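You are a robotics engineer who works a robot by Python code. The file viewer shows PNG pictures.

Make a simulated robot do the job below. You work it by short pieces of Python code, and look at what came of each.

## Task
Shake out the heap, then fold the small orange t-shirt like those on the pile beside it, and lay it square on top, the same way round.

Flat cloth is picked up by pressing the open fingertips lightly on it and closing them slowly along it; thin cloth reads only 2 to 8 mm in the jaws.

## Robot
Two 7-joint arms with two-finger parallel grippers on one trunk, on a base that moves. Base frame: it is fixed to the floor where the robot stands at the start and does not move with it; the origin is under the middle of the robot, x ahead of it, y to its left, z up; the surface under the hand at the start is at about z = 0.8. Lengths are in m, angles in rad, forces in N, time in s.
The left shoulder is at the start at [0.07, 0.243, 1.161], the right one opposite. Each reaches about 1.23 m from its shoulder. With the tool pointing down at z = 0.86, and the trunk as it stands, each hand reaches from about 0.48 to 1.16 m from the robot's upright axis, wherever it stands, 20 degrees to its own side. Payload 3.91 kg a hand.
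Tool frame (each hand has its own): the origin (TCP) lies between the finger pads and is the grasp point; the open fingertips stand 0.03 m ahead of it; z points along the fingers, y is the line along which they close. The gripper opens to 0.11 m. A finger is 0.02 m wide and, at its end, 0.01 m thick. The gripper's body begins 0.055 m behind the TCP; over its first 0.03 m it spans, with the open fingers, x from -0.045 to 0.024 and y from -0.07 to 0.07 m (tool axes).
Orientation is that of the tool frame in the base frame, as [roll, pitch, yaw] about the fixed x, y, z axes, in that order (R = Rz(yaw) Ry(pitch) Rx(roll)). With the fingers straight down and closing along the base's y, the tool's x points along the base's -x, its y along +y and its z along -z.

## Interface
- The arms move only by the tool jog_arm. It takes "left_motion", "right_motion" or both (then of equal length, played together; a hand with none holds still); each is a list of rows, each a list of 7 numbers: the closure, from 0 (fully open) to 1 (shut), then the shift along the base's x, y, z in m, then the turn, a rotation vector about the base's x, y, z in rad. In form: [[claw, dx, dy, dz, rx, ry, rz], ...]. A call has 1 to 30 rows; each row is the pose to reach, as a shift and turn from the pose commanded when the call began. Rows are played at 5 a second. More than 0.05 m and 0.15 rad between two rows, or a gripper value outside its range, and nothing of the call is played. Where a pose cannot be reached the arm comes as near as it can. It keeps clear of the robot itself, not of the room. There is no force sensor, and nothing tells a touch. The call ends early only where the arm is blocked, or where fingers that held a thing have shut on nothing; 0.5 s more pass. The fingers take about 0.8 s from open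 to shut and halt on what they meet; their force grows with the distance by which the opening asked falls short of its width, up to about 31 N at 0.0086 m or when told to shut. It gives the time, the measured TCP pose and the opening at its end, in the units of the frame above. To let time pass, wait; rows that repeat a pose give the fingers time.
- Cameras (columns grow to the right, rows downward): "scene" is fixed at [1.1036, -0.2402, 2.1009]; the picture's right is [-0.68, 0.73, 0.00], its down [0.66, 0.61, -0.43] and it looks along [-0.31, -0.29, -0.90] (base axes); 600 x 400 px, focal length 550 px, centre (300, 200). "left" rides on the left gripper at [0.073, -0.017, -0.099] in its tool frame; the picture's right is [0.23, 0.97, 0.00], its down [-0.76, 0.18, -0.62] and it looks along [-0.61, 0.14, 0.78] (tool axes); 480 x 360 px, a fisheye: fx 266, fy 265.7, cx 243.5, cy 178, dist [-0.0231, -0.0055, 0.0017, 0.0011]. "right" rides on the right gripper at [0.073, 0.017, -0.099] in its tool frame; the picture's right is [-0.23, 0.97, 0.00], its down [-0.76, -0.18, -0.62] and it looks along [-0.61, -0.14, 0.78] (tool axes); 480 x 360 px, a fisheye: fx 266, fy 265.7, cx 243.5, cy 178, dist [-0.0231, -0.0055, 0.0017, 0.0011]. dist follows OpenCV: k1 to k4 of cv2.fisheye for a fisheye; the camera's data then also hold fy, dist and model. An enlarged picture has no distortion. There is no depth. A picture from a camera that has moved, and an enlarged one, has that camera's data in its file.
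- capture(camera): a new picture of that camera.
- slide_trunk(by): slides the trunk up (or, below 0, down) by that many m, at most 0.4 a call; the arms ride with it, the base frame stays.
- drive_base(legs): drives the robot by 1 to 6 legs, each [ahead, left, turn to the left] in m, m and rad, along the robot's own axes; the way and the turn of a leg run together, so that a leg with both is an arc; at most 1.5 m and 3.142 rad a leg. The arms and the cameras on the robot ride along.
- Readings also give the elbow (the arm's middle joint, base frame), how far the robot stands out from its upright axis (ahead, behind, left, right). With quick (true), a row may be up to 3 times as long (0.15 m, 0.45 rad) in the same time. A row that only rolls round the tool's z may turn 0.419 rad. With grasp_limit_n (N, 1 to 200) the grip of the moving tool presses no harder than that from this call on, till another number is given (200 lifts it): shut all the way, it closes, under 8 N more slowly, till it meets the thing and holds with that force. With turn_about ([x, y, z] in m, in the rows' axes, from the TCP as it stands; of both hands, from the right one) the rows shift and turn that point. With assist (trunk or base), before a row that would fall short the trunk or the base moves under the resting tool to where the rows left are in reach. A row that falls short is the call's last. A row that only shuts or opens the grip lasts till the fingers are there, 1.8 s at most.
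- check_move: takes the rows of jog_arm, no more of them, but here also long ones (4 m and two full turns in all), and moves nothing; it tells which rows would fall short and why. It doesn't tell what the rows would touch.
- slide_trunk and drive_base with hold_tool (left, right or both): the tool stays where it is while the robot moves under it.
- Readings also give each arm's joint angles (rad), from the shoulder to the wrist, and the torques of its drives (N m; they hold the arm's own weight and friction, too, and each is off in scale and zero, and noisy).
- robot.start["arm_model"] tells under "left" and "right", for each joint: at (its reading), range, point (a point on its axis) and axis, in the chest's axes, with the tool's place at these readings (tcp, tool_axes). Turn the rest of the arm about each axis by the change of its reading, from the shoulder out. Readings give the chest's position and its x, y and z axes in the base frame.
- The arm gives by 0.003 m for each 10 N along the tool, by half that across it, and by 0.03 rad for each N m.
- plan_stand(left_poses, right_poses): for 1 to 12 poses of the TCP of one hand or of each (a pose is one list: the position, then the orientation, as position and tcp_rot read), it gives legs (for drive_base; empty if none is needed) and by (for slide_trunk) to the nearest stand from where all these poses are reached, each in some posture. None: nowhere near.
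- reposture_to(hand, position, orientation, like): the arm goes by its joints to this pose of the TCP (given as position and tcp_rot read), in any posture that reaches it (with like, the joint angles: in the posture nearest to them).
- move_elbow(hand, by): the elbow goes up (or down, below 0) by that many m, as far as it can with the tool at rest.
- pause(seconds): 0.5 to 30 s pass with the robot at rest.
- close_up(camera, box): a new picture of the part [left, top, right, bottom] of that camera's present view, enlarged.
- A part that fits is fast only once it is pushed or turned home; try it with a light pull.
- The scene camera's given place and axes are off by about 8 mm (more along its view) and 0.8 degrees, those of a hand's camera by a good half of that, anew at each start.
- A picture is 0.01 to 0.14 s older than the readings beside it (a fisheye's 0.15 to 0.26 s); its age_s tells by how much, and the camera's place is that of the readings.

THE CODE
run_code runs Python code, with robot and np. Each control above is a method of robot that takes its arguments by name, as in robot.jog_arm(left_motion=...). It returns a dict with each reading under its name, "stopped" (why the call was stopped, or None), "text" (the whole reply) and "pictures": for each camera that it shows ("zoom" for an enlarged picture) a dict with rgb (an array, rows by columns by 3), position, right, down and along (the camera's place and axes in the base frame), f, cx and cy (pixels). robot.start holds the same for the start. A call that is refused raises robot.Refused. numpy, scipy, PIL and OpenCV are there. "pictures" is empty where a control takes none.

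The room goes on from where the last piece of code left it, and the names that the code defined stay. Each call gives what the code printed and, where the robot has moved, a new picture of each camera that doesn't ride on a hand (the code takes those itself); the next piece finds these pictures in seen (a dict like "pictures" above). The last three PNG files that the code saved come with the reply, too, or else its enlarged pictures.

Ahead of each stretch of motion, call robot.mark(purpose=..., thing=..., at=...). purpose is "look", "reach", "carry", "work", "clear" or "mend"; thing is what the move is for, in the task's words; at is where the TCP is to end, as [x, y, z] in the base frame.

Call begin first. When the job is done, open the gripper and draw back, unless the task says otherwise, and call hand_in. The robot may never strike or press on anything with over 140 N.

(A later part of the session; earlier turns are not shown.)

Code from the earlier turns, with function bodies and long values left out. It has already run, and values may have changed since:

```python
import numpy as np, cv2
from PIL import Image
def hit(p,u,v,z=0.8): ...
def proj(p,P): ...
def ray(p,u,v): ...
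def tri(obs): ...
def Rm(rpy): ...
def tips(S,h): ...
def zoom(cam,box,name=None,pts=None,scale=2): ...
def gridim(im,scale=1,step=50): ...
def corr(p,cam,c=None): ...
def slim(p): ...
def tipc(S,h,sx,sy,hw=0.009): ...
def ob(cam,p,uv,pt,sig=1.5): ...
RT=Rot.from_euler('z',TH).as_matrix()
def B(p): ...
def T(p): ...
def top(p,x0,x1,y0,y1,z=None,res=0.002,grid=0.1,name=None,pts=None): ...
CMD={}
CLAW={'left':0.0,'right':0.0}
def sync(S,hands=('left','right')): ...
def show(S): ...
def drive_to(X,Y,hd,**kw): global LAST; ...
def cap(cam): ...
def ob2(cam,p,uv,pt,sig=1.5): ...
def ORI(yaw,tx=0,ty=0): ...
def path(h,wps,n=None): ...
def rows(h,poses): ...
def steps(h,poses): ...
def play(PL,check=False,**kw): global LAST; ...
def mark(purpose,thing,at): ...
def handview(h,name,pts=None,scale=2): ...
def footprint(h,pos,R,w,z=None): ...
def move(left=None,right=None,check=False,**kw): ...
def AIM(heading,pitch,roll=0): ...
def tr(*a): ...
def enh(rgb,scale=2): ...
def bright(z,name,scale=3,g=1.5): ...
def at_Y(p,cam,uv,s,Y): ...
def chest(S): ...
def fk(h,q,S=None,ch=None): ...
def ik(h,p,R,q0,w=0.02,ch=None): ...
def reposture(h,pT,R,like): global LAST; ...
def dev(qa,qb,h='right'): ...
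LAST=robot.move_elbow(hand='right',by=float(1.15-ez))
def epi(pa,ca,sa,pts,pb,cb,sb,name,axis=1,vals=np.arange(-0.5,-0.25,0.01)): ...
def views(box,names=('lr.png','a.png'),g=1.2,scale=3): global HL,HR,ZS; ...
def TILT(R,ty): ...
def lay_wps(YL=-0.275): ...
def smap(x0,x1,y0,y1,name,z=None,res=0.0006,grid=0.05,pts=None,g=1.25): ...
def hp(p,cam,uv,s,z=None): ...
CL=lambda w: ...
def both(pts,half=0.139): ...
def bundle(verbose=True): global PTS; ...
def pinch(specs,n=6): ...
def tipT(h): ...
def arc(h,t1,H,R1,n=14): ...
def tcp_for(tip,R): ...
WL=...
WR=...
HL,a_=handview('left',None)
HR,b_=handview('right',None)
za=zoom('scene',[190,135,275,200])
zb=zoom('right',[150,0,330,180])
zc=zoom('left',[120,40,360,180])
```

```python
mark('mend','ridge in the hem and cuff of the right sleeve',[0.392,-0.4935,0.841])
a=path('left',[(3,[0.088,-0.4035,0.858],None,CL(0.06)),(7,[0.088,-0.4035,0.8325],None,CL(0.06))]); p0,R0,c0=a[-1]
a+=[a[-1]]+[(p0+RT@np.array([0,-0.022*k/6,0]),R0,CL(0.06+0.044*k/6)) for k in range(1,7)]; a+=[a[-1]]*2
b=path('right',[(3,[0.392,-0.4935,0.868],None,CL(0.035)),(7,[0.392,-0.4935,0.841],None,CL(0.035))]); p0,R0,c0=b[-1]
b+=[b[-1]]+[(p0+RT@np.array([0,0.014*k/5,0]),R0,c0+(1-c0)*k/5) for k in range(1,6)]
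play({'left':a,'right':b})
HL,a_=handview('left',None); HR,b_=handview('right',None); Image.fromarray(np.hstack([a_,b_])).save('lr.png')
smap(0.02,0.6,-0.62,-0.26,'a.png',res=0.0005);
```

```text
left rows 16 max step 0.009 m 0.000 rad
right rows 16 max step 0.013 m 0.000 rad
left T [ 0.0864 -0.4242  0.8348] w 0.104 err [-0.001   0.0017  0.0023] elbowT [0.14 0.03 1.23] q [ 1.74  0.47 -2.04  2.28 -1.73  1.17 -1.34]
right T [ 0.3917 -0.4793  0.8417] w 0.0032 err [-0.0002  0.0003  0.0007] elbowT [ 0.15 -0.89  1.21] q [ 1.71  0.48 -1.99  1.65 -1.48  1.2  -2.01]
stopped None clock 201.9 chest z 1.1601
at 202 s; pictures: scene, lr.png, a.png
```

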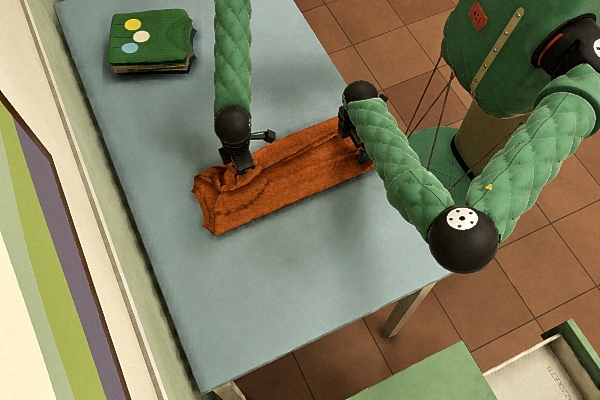

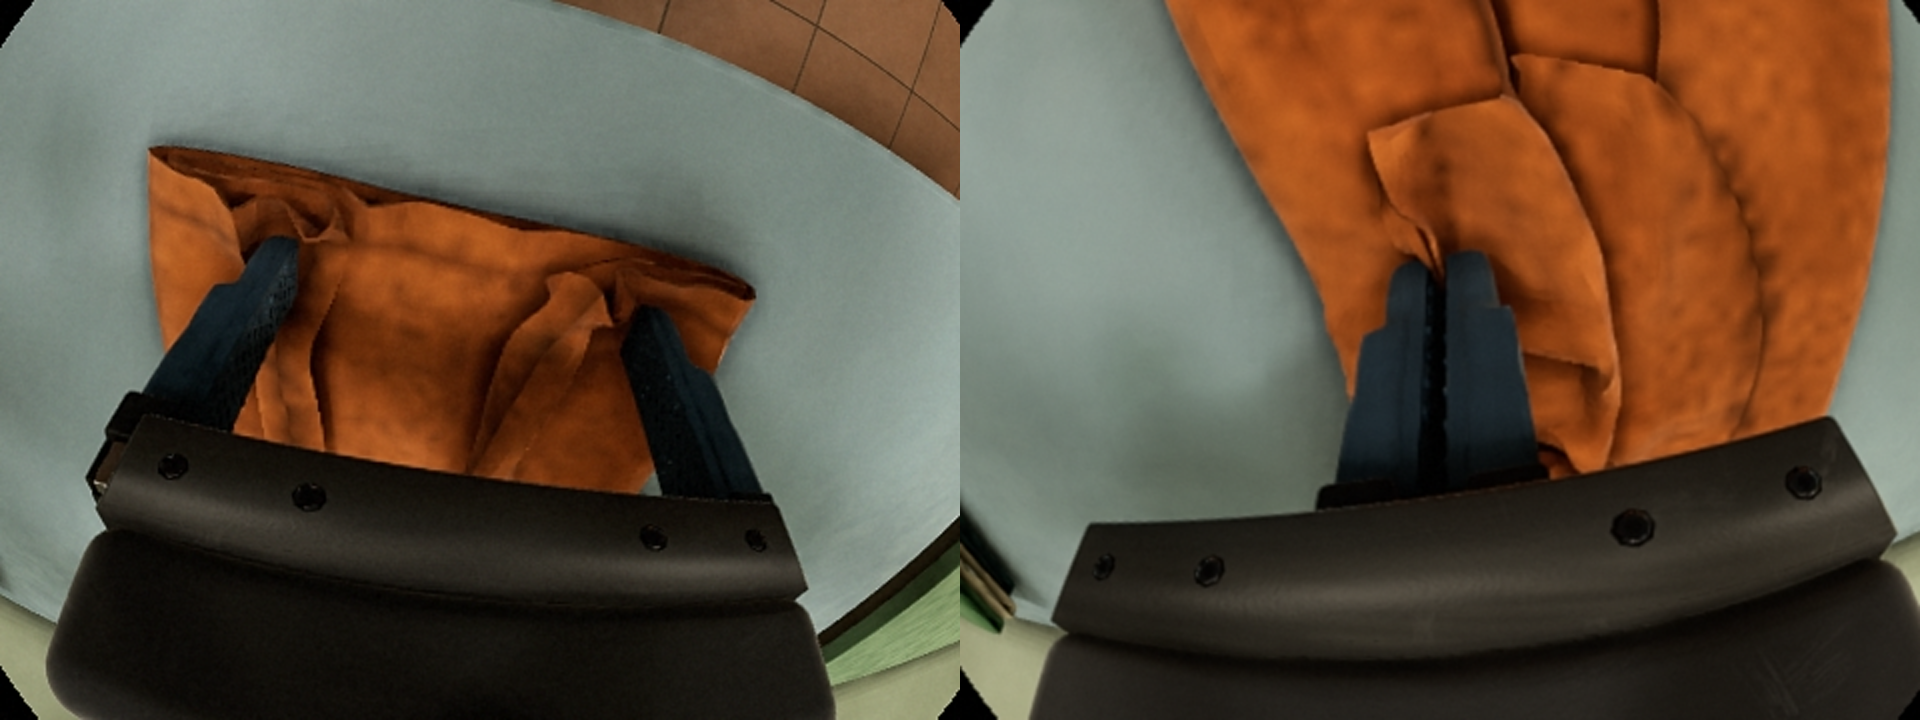

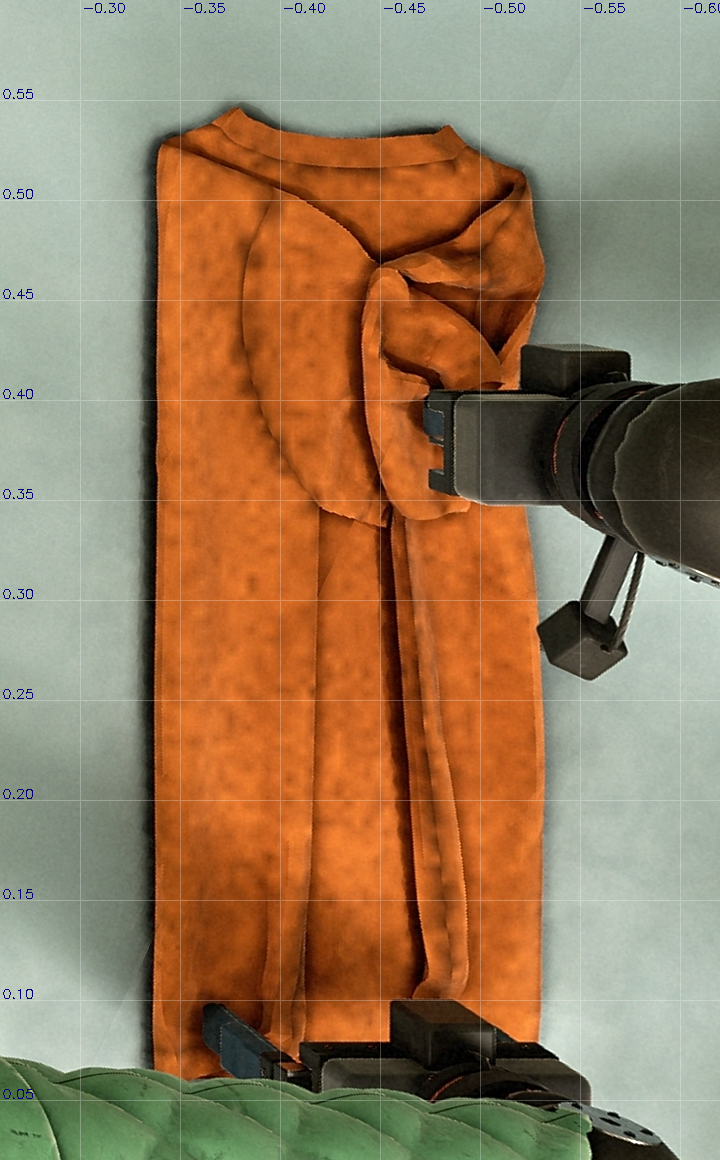

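```python
ARC=arc('right',[0.395,-0.393,0.816],0.033,ORI(0,-28),n=11)
play({'right':ARC[:4],'left':path('left',[(4,T(CMD['left'][0])+[0,0,0.04],None,None)])})
HR,b_=handview('right','b.png')
za=zoom('scene',[185,135,285,205]); bright(za,'a.png',2,1.3);
```

```text
right rows 4 max step 0.014 m 0.051 rad
left rows 4 max step 0.014 m 0.000 rad
left T [ 0.0866 -0.4239  0.8737] w 0.104 err [-0.0007  0.002   0.0012] elbowT [0.14 0.04 1.25] q [ 1.79  0.48 -2.    2.3  -1.65  1.19 -1.36]
right T [ 0.3926 -0.4533  0.8705] w 0.0032 err [0.0001 0.0005 0.0004] elbowT [ 0.16 -0.84  1.24] q [ 1.76  0.39 -2.02  1.62 -1.47  1.34 -1.95]
stopped None clock 203.2 chest z 1.1603
at 203 s; pictures: scene, b.png, a.png
```

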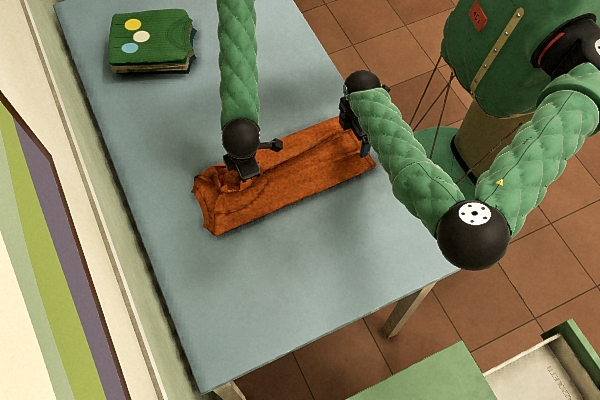

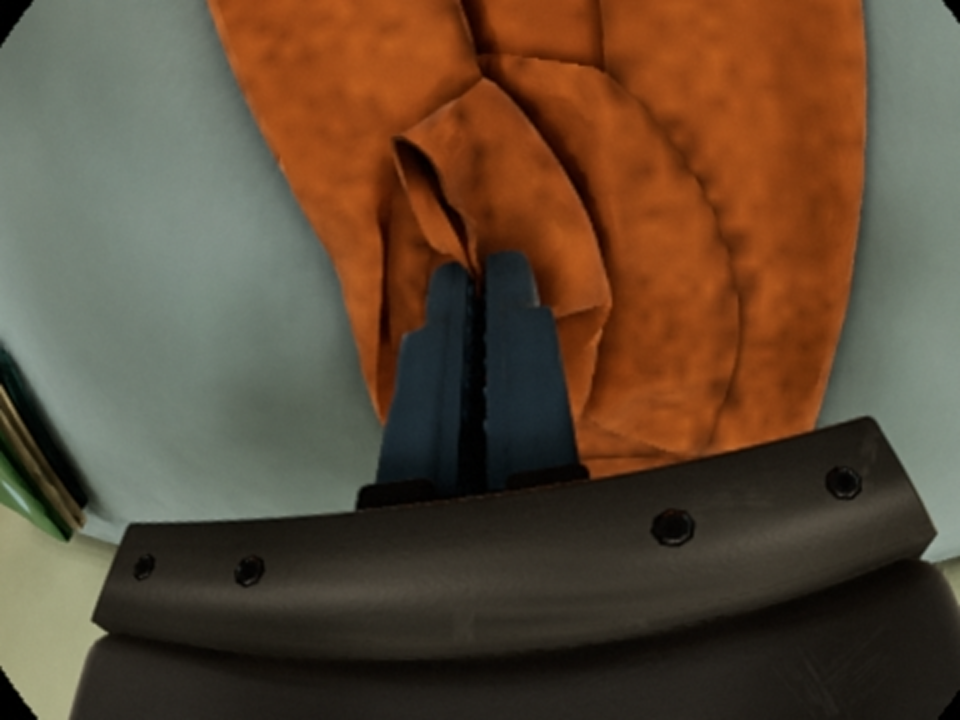

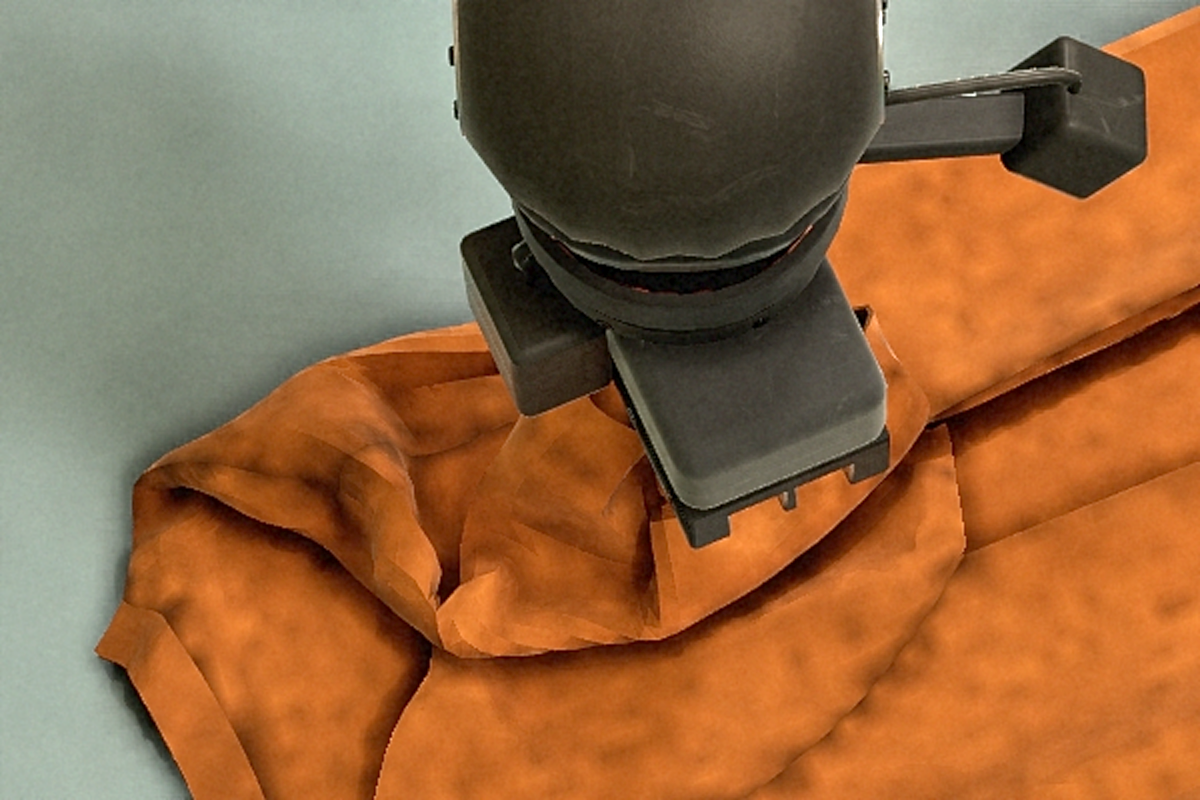

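```python
play({'right':ARC[4:]})
HR,b_=handview('right','b.png')
smap(0.02,0.6,-0.62,-0.26,'a.png',res=0.0005);
```

```text
right rows 7 max step 0.017 m 0.057 rad
left T [ 0.0864 -0.4232  0.8734] w 0.104 err [-0.0007  0.0027  0.0009] elbowT [0.14 0.04 1.25] q [ 1.79  0.48 -2.    2.3  -1.65  1.19 -1.35]
right T [ 0.3947 -0.3785  0.8419] w 0.0032 err [-0.0001  0.0005 -0.0006] elbowT [ 0.19 -0.7   1.24] q [ 1.75  0.12 -2.11  1.44 -1.47  1.55 -1.88]
stopped None clock 205.7 chest z 1.1598
at 206 s; pictures: scene, b.png, a.png
```

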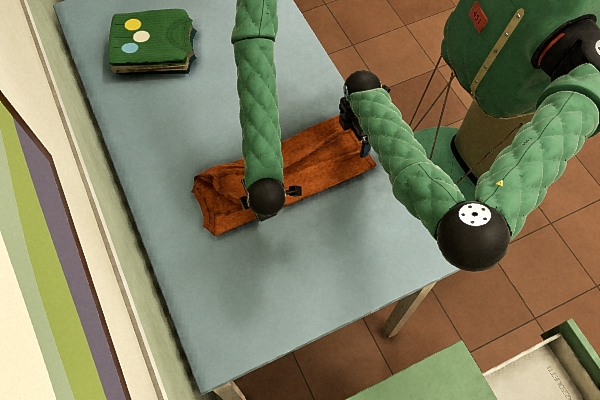

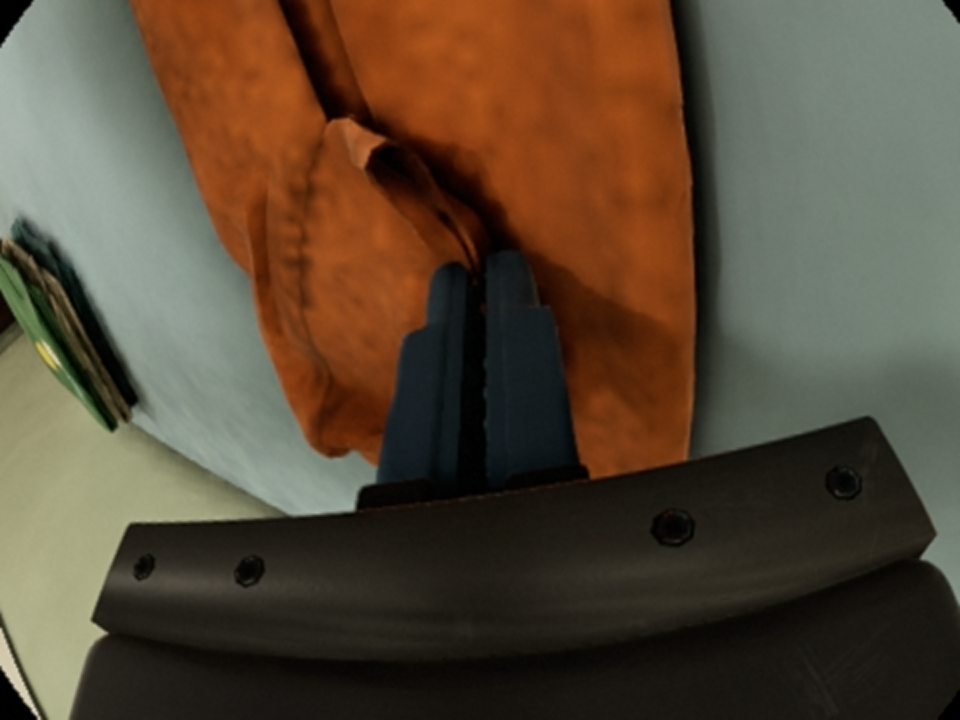

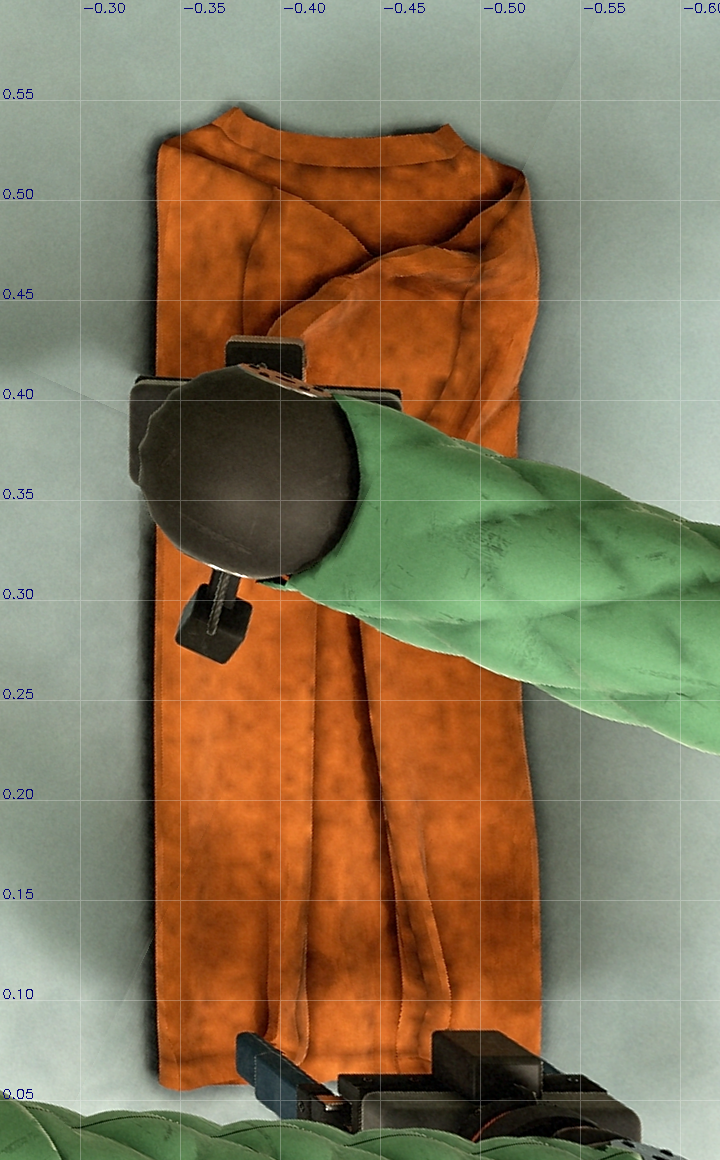

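```python
WR=[(2,tcp_for([0.395,-0.388,0.820],ORI(0,-26)),ORI(0,-26),CL(0.02)),(7,tcp_for([0.395,-0.352,0.820],ORI(0,-14)),ORI(0,-14),CL(0.02)),(10,[0.38,-0.345,0.895],ORI(0,-8),CL(0.03))]
def HP(X,z,lean,ty,stag=0,YL=-0.359,YR=-0.508):
    RL=TILT(ORI(90+stag,-lean),ty); RR=TILT(ORI(-90+stag,lean),ty)
    return (tcp_for([X,YL,z],RL),RL),(tcp_for([X,YR,z],RR),RR)
for lean,stag in [(8,0),(12,0),(16,0),(8,-12),(5,-15)]:
    (a,Ra),(b,Rb)=HP(0.067,0.85,lean,-7,stag); (a2,Ra2),(b2,Rb2)=HP(0.067,0.802,lean,-7,stag); (a3,Ra3),(b3,Rb3)=HP(0.5,0.812,lean,15,stag)
    print(lean,stag); move(left=[(10,[0.075,-0.33,0.90],ORI(50,-5),None),(24,a,Ra,None),(28,a2,Ra2,None),(44,a3,Ra3,None)],right=WR+[(17,[0.2,-0.53,0.92],ORI(-50,5),None),(24,b,Rb,None),(28,b2,Rb2,None),(44,b3,Rb3,None)],check=True)
```

```text
8 0
left rows 50 max step 0.037 m 0.096 rad
right rows 50 max step 0.044 m 0.149 rad
every row is in reach
12 0
left rows 50 max step 0.037 m 0.096 rad
right rows 50 max step 0.044 m 0.149 rad
every row is in reach
16 0
left rows 50 max step 0.037 m 0.096 rad
right rows 50 max step 0.044 m 0.149 rad
every row is in reach
8 -12
left rows 51 max step 0.036 m 0.095 rad
right rows 51 max step 0.043 m 0.148 rad
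every row is in reach
5 -15
left rows 54 max step 0.034 m 0.091 rad
right rows 54 max step 0.041 m 0.147 rad
every row is in reach
at 206 s; pictures: scene
```

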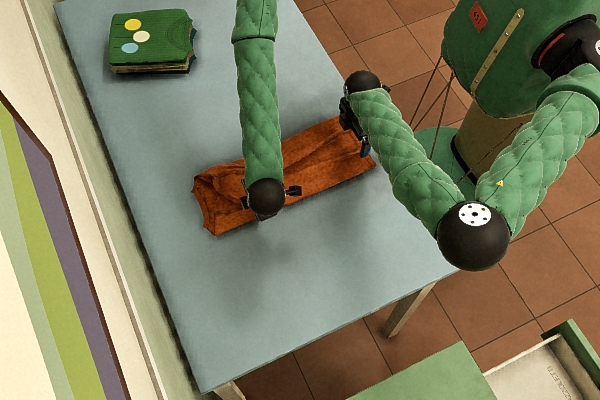

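```python
LEAN=14
(a,Ra),(b,Rb)=HP(0.067,0.845,LEAN,-7)
mark('reach','hem of the orange t-shirt',a)
move(left=[(9,[0.08,-0.36,0.89],ORI(25,-3),CL(0.06)),(19,[0.07,-0.32,0.90],ORI(80,-12),CL(0.034)),(26,a,Ra,CL(0.034))],
     right=WR+[(20,[0.16,-0.55,0.91],ORI(-68,10),CL(0.034)),(26,b,Rb,CL(0.034))])
(a2,_),(b2,_)=HP(0.067,0.802,LEAN,-7)
HL,a_=handview('left',None,footprint('left',a2,Ra,0.034)); HR,b_=handview('right',None,footprint('right',b2,Rb,0.034)); Image.fromarray(np.hstack([a_,b_])).save('lr.png')
smap(0.02,0.6,-0.62,-0.26,'a.png',res=0.0005);
za=zoom('scene',[180,110,390,250]); bright(za,'b.png',3,1.3);
```

```text
left rows 29 max step 0.008 m 0.109 rad
right rows 29 max step 0.036 m 0.147 rad
left T [ 0.0621 -0.3502  0.8757] w 0.0342 err [-0.0007  0.0019  0.0018] elbowT [0.05 0.18 1.2 ] q [ 1.71  0.78 -1.98  2.48 -1.93  1.08  0.17]
right T [ 0.0633 -0.5156  0.8732] w 0.032 err [-0.0003 -0.0002 -0.0007] elbowT [ 0.05 -1.04  1.22] q [ 1.76  0.81 -2.05  2.49 -1.94  1.04  0.17]
stopped None clock 212.6 chest z 1.1595
at 213 s; pictures: scene, lr.png, a.png, b.png
```

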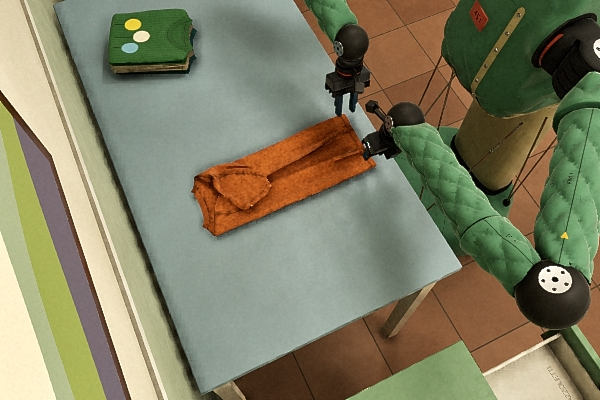

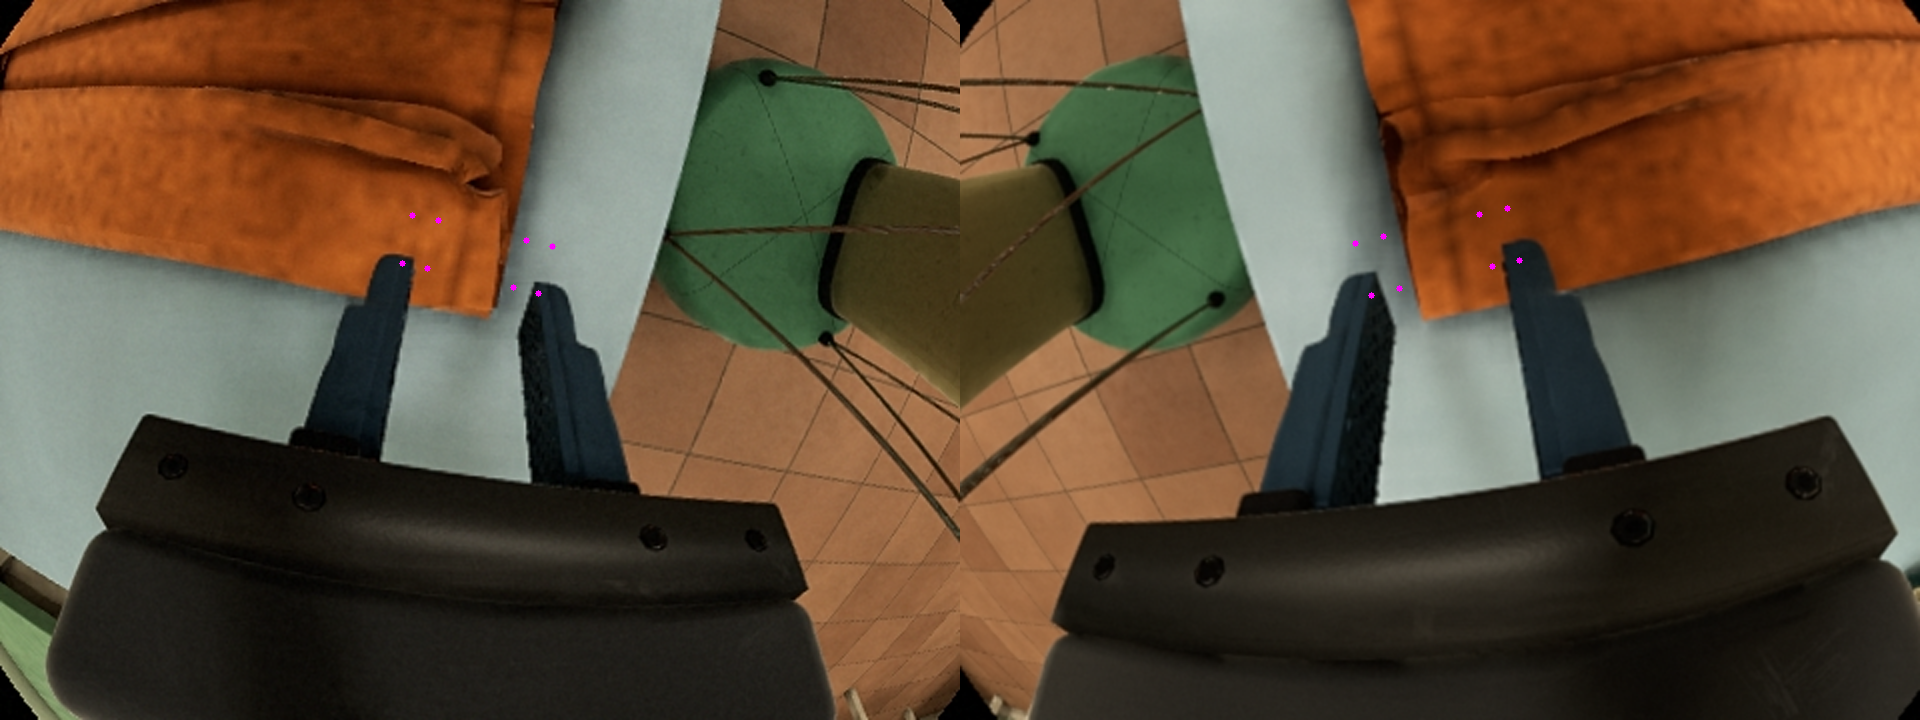

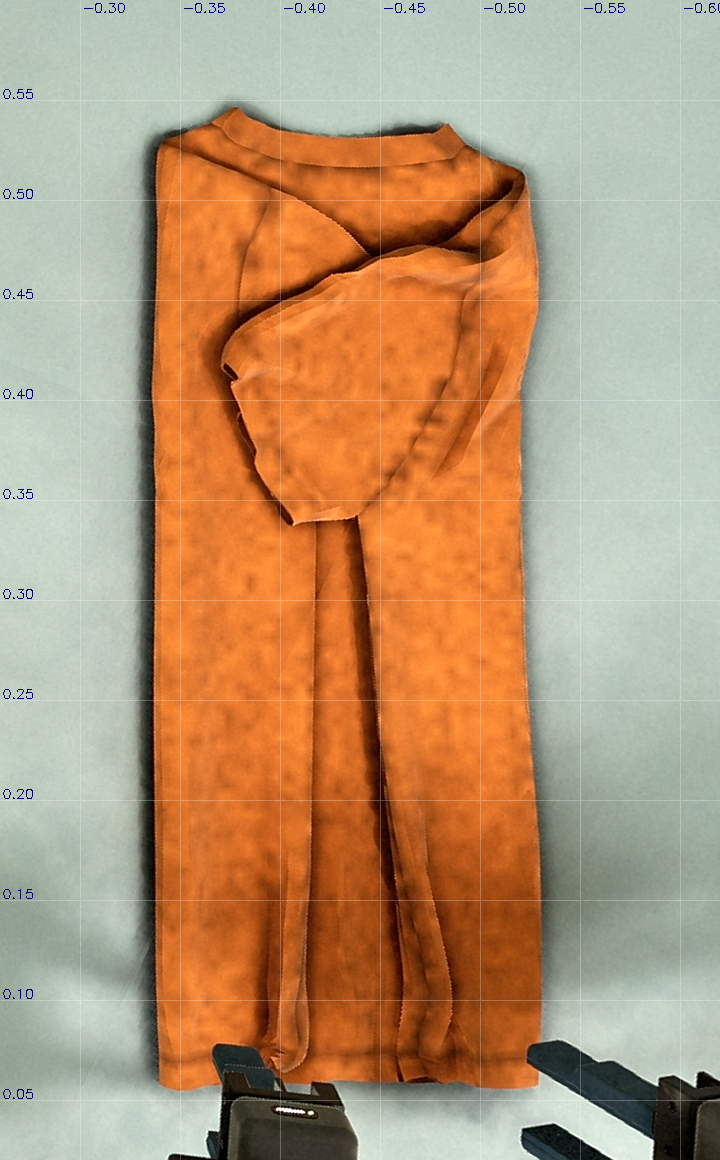

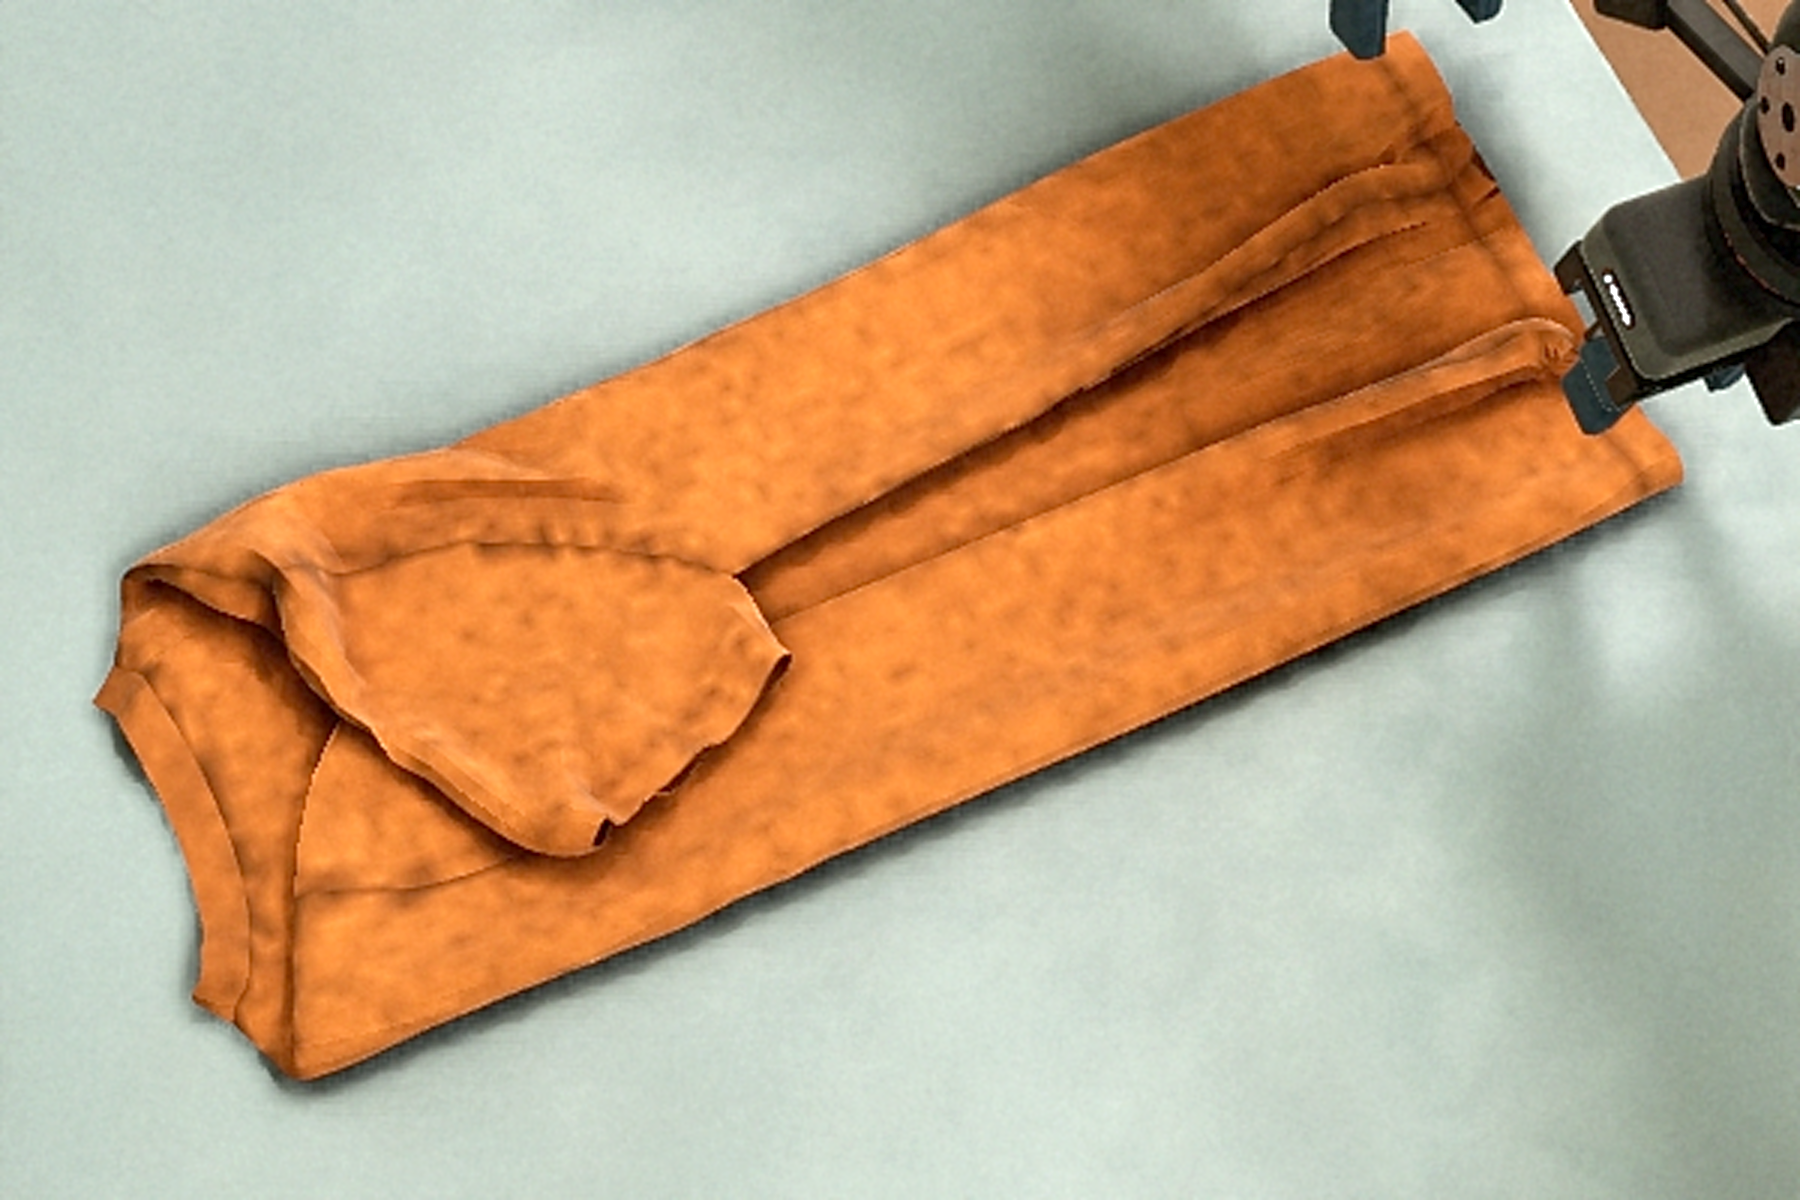

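```python
print(CMD, CLAW)
smap(0.0,0.7,-1.2,-0.2,'now.png')
```

```text
{'left': (array([ 0.43388752, -0.61237843,  0.8738919 ]), array([[-0.37482492, -0.92678944,  0.02382478],
       [-0.89546039,  0.35525935, -0.26821909],
       [ 0.24011865, -0.12186934, -0.96306329]])), 'right': (array([ 0.37536093, -0.76506077,  0.8738919 ]), array([[ 0.3197657 ,  0.92678944,  0.19700567],
       [ 0.91656584, -0.35525935,  0.18356979],
       [ 0.24011865,  0.12186934, -0.96306329]]))} {'left': 0.6909090909090909, 'right': 0.6909090909090909}
at 213 s; pictures: now.png
```

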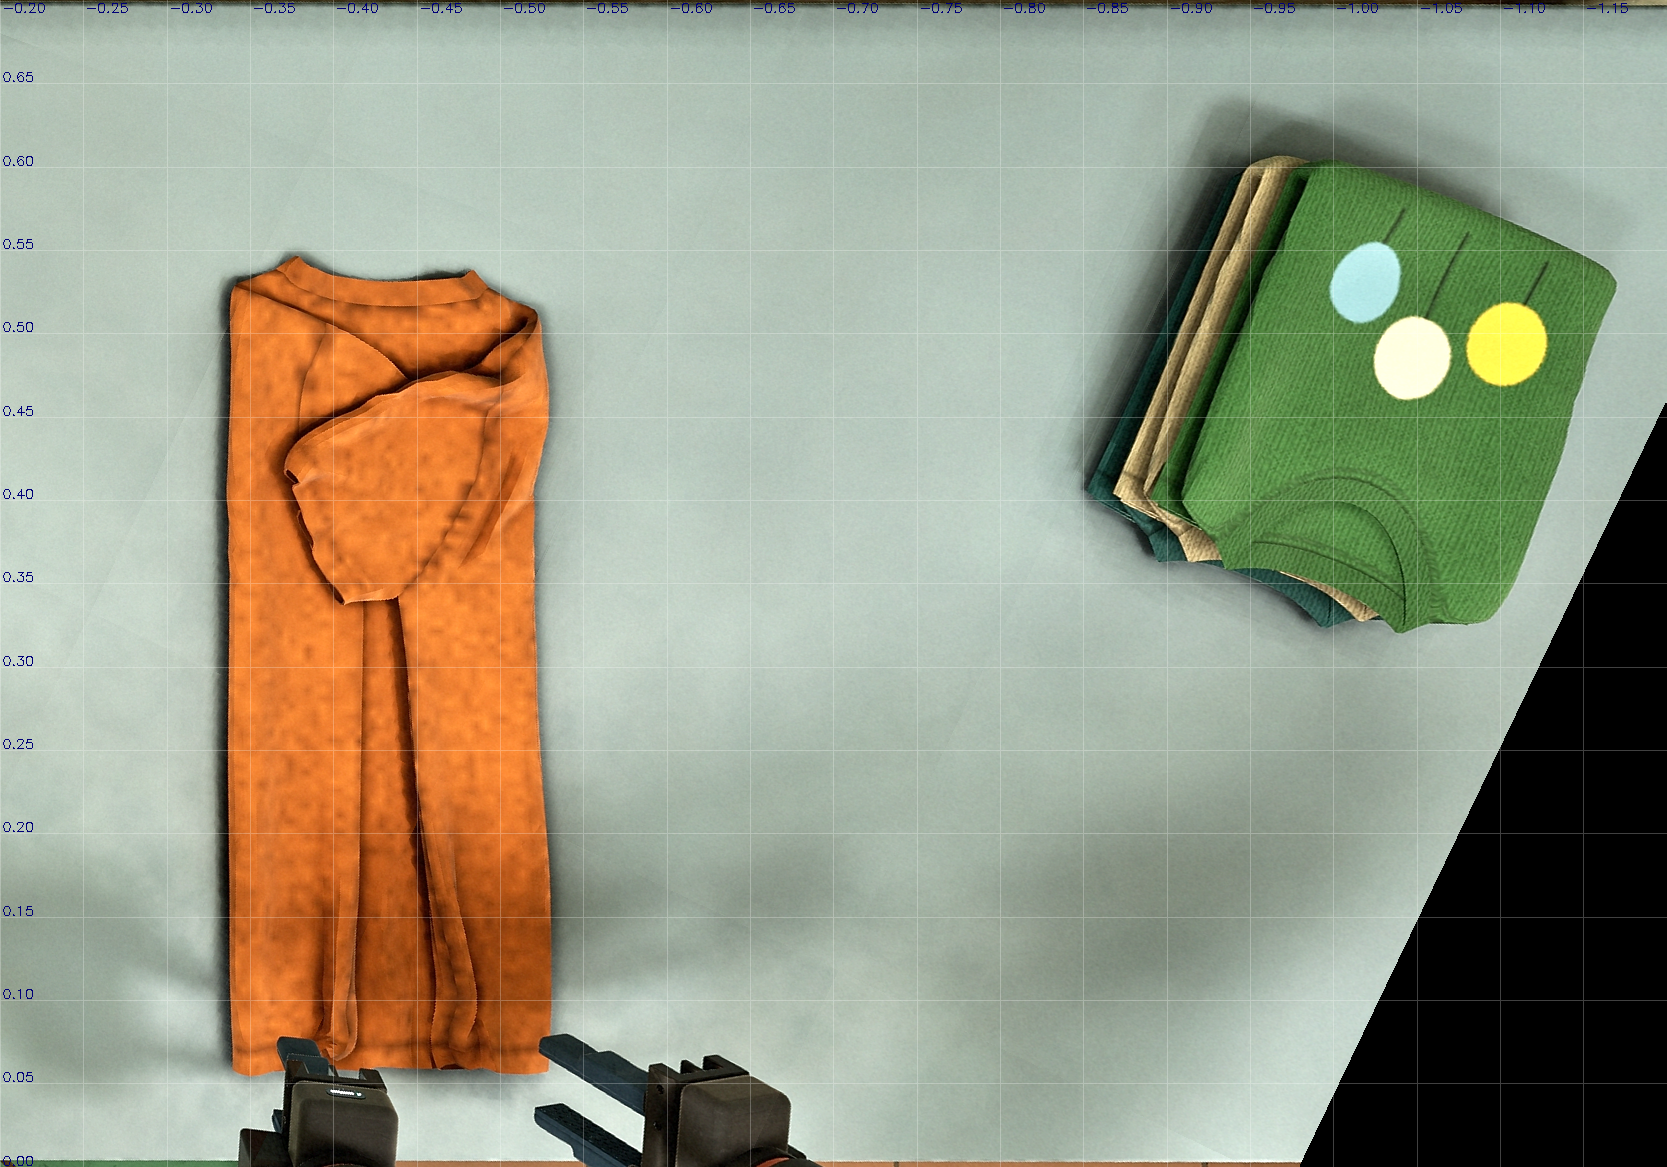

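```python
(pL,RL),(pR,RR)=HP(0.067,0.8025,14,-7)
pL=pL+np.array([0,-0.001,-0.001])
mark('reach','hem of the orange t-shirt',pR)
pinch({'left':(pL,[0.013,0,0]),'right':(pR,[0.013,0,0])})
handview('left','l.png'); handview('right','r.png')
smap(0.0,0.25,-0.62,-0.28,'s.png',res=0.0004)
```

```text
left rows 14 max step 0.012 m 0.000 rad
right rows 14 max step 0.012 m 0.000 rad
left T [ 0.0747 -0.3508  0.8339] w 0.0035 err [-0.001   0.0025  0.0035] elbowT [0.06 0.17 1.18] q [ 1.64  0.77 -2.02  2.43 -2.02  1.05  0.16]
right T [ 0.0755 -0.5164  0.8337] w 0.0067 err [-0.0013 -0.0007  0.0023] elbowT [ 0.06 -1.03  1.19] q [ 1.7   0.8  -2.08  2.44 -2.02  1.01  0.16]
stopped None clock 215.5 chest z 1.1603
at 216 s; pictures: scene, l.png, r.png, s.png
```

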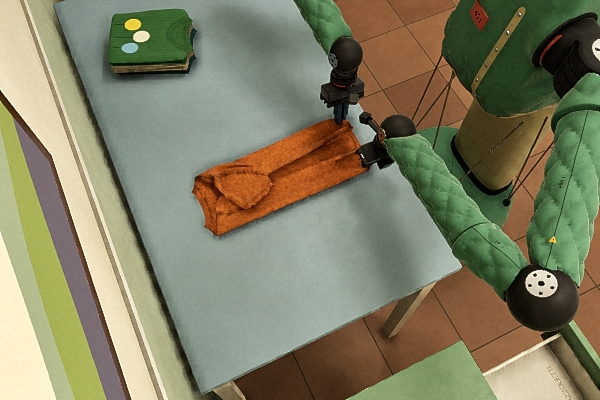

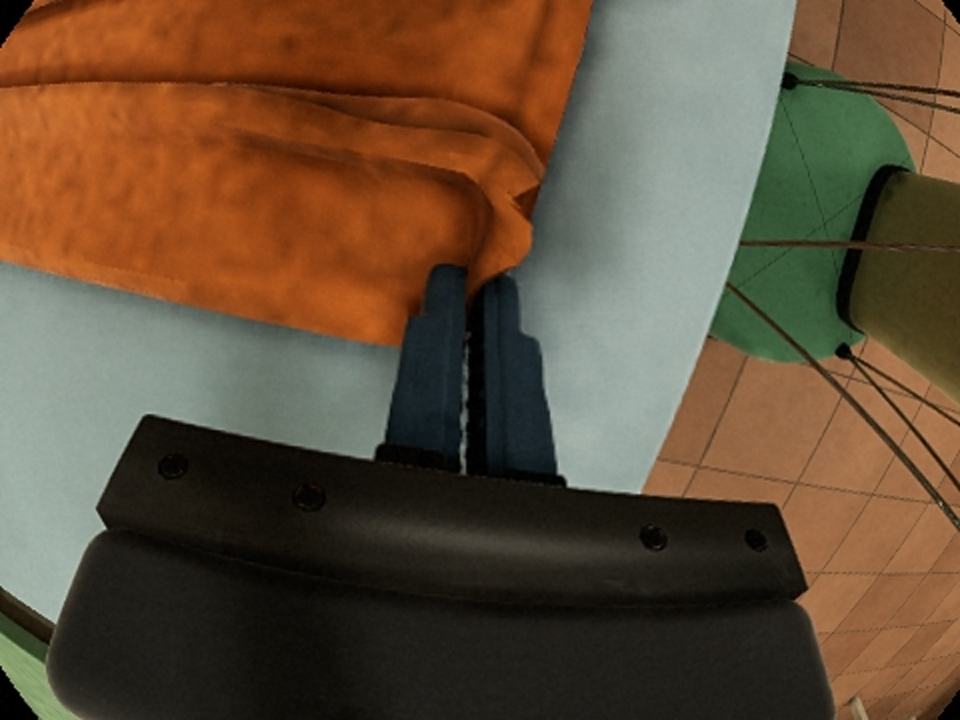

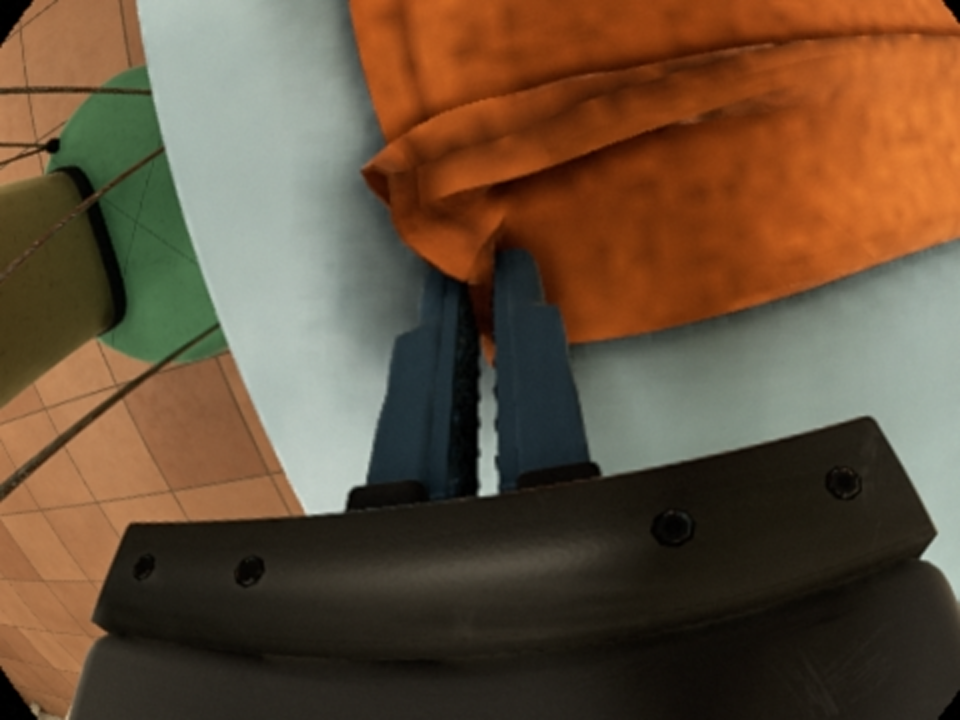

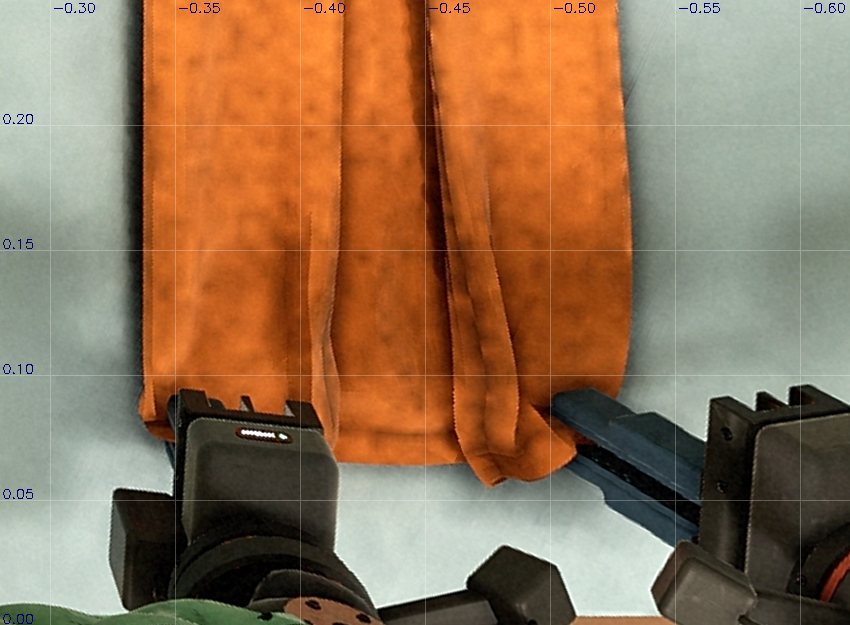

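```python
(_,RL),(_,RR)=HP(0.5,0.82,14,15)
tL=[0.497,-0.3595,0.826]; tR=[0.488,-0.5085,0.828]
PL={'left':arc('left',tL,0.145,RL,18),'right':arc('right',tR,0.145,RR,18)}
r=play({h:list(v) for h,v in PL.items()},check=True)
for p,R,c in PL['left']:
    t=T(p+R[:,2]*0.03); print(t.round(3), np.hypot(t[0]-0.292,t[2]-0.805).round(3))
```

```text
left rows 18 max step 0.047 m 0.027 rad
right rows 18 max step 0.046 m 0.027 rad
every row is in reach
[ 0.081 -0.36   0.816] 0.211
[ 0.085 -0.36   0.834] 0.209
[ 0.094 -0.36   0.854] 0.204
[ 0.109 -0.36   0.877] 0.197
[ 0.131 -0.36   0.9  ] 0.187
[ 0.162 -0.36   0.921] 0.175
[ 0.199 -0.36   0.939] 0.163
[ 0.242 -0.36   0.952] 0.156
[ 0.289 -0.36   0.959] 0.154
[ 0.335 -0.36   0.958] 0.159
[ 0.378 -0.36   0.95 ] 0.169
[ 0.415 -0.36   0.936] 0.18
[ 0.446 -0.36   0.918] 0.191
[ 0.468 -0.36   0.898] 0.199
[ 0.483 -0.36   0.877] 0.204
[ 0.492 -0.36   0.858] 0.207
[ 0.496 -0.36   0.84 ] 0.207
[ 0.497 -0.36   0.826] 0.206
at 216 s; pictures: scene
```

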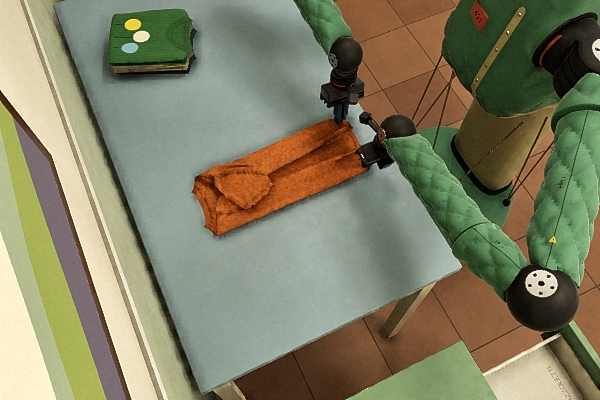

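```python
mark('work','orange t-shirt: fold the hem up to the shoulders',tcp_for(tR,RR))
play(PL)
handview('left','l.png'); handview('right','r.png')
smap(0.2,0.62,-0.62,-0.28,'s.png',res=0.0004)
```

```text
left rows 18 max step 0.047 m 0.027 rad
right rows 18 max step 0.046 m 0.027 rad
left T [ 0.5034 -0.3505  0.8548] w 0.0032 err [-0.0005  0.002   0.0007] elbowT [0.16 0.01 1.16] q [ 1.58  0.42 -1.82  1.2  -1.13  1.36 -0.85]
right T [ 0.4949 -0.5153  0.8555] w 0.0032 err [-0.0004  0.0007 -0.0006] elbowT [ 0.16 -0.88  1.17] q [ 1.61  0.46 -1.87  1.25 -1.09  1.32 -0.86]
stopped None clock 219.6 chest z 1.1615
at 220 s; pictures: scene, l.png, r.png, s.png
```

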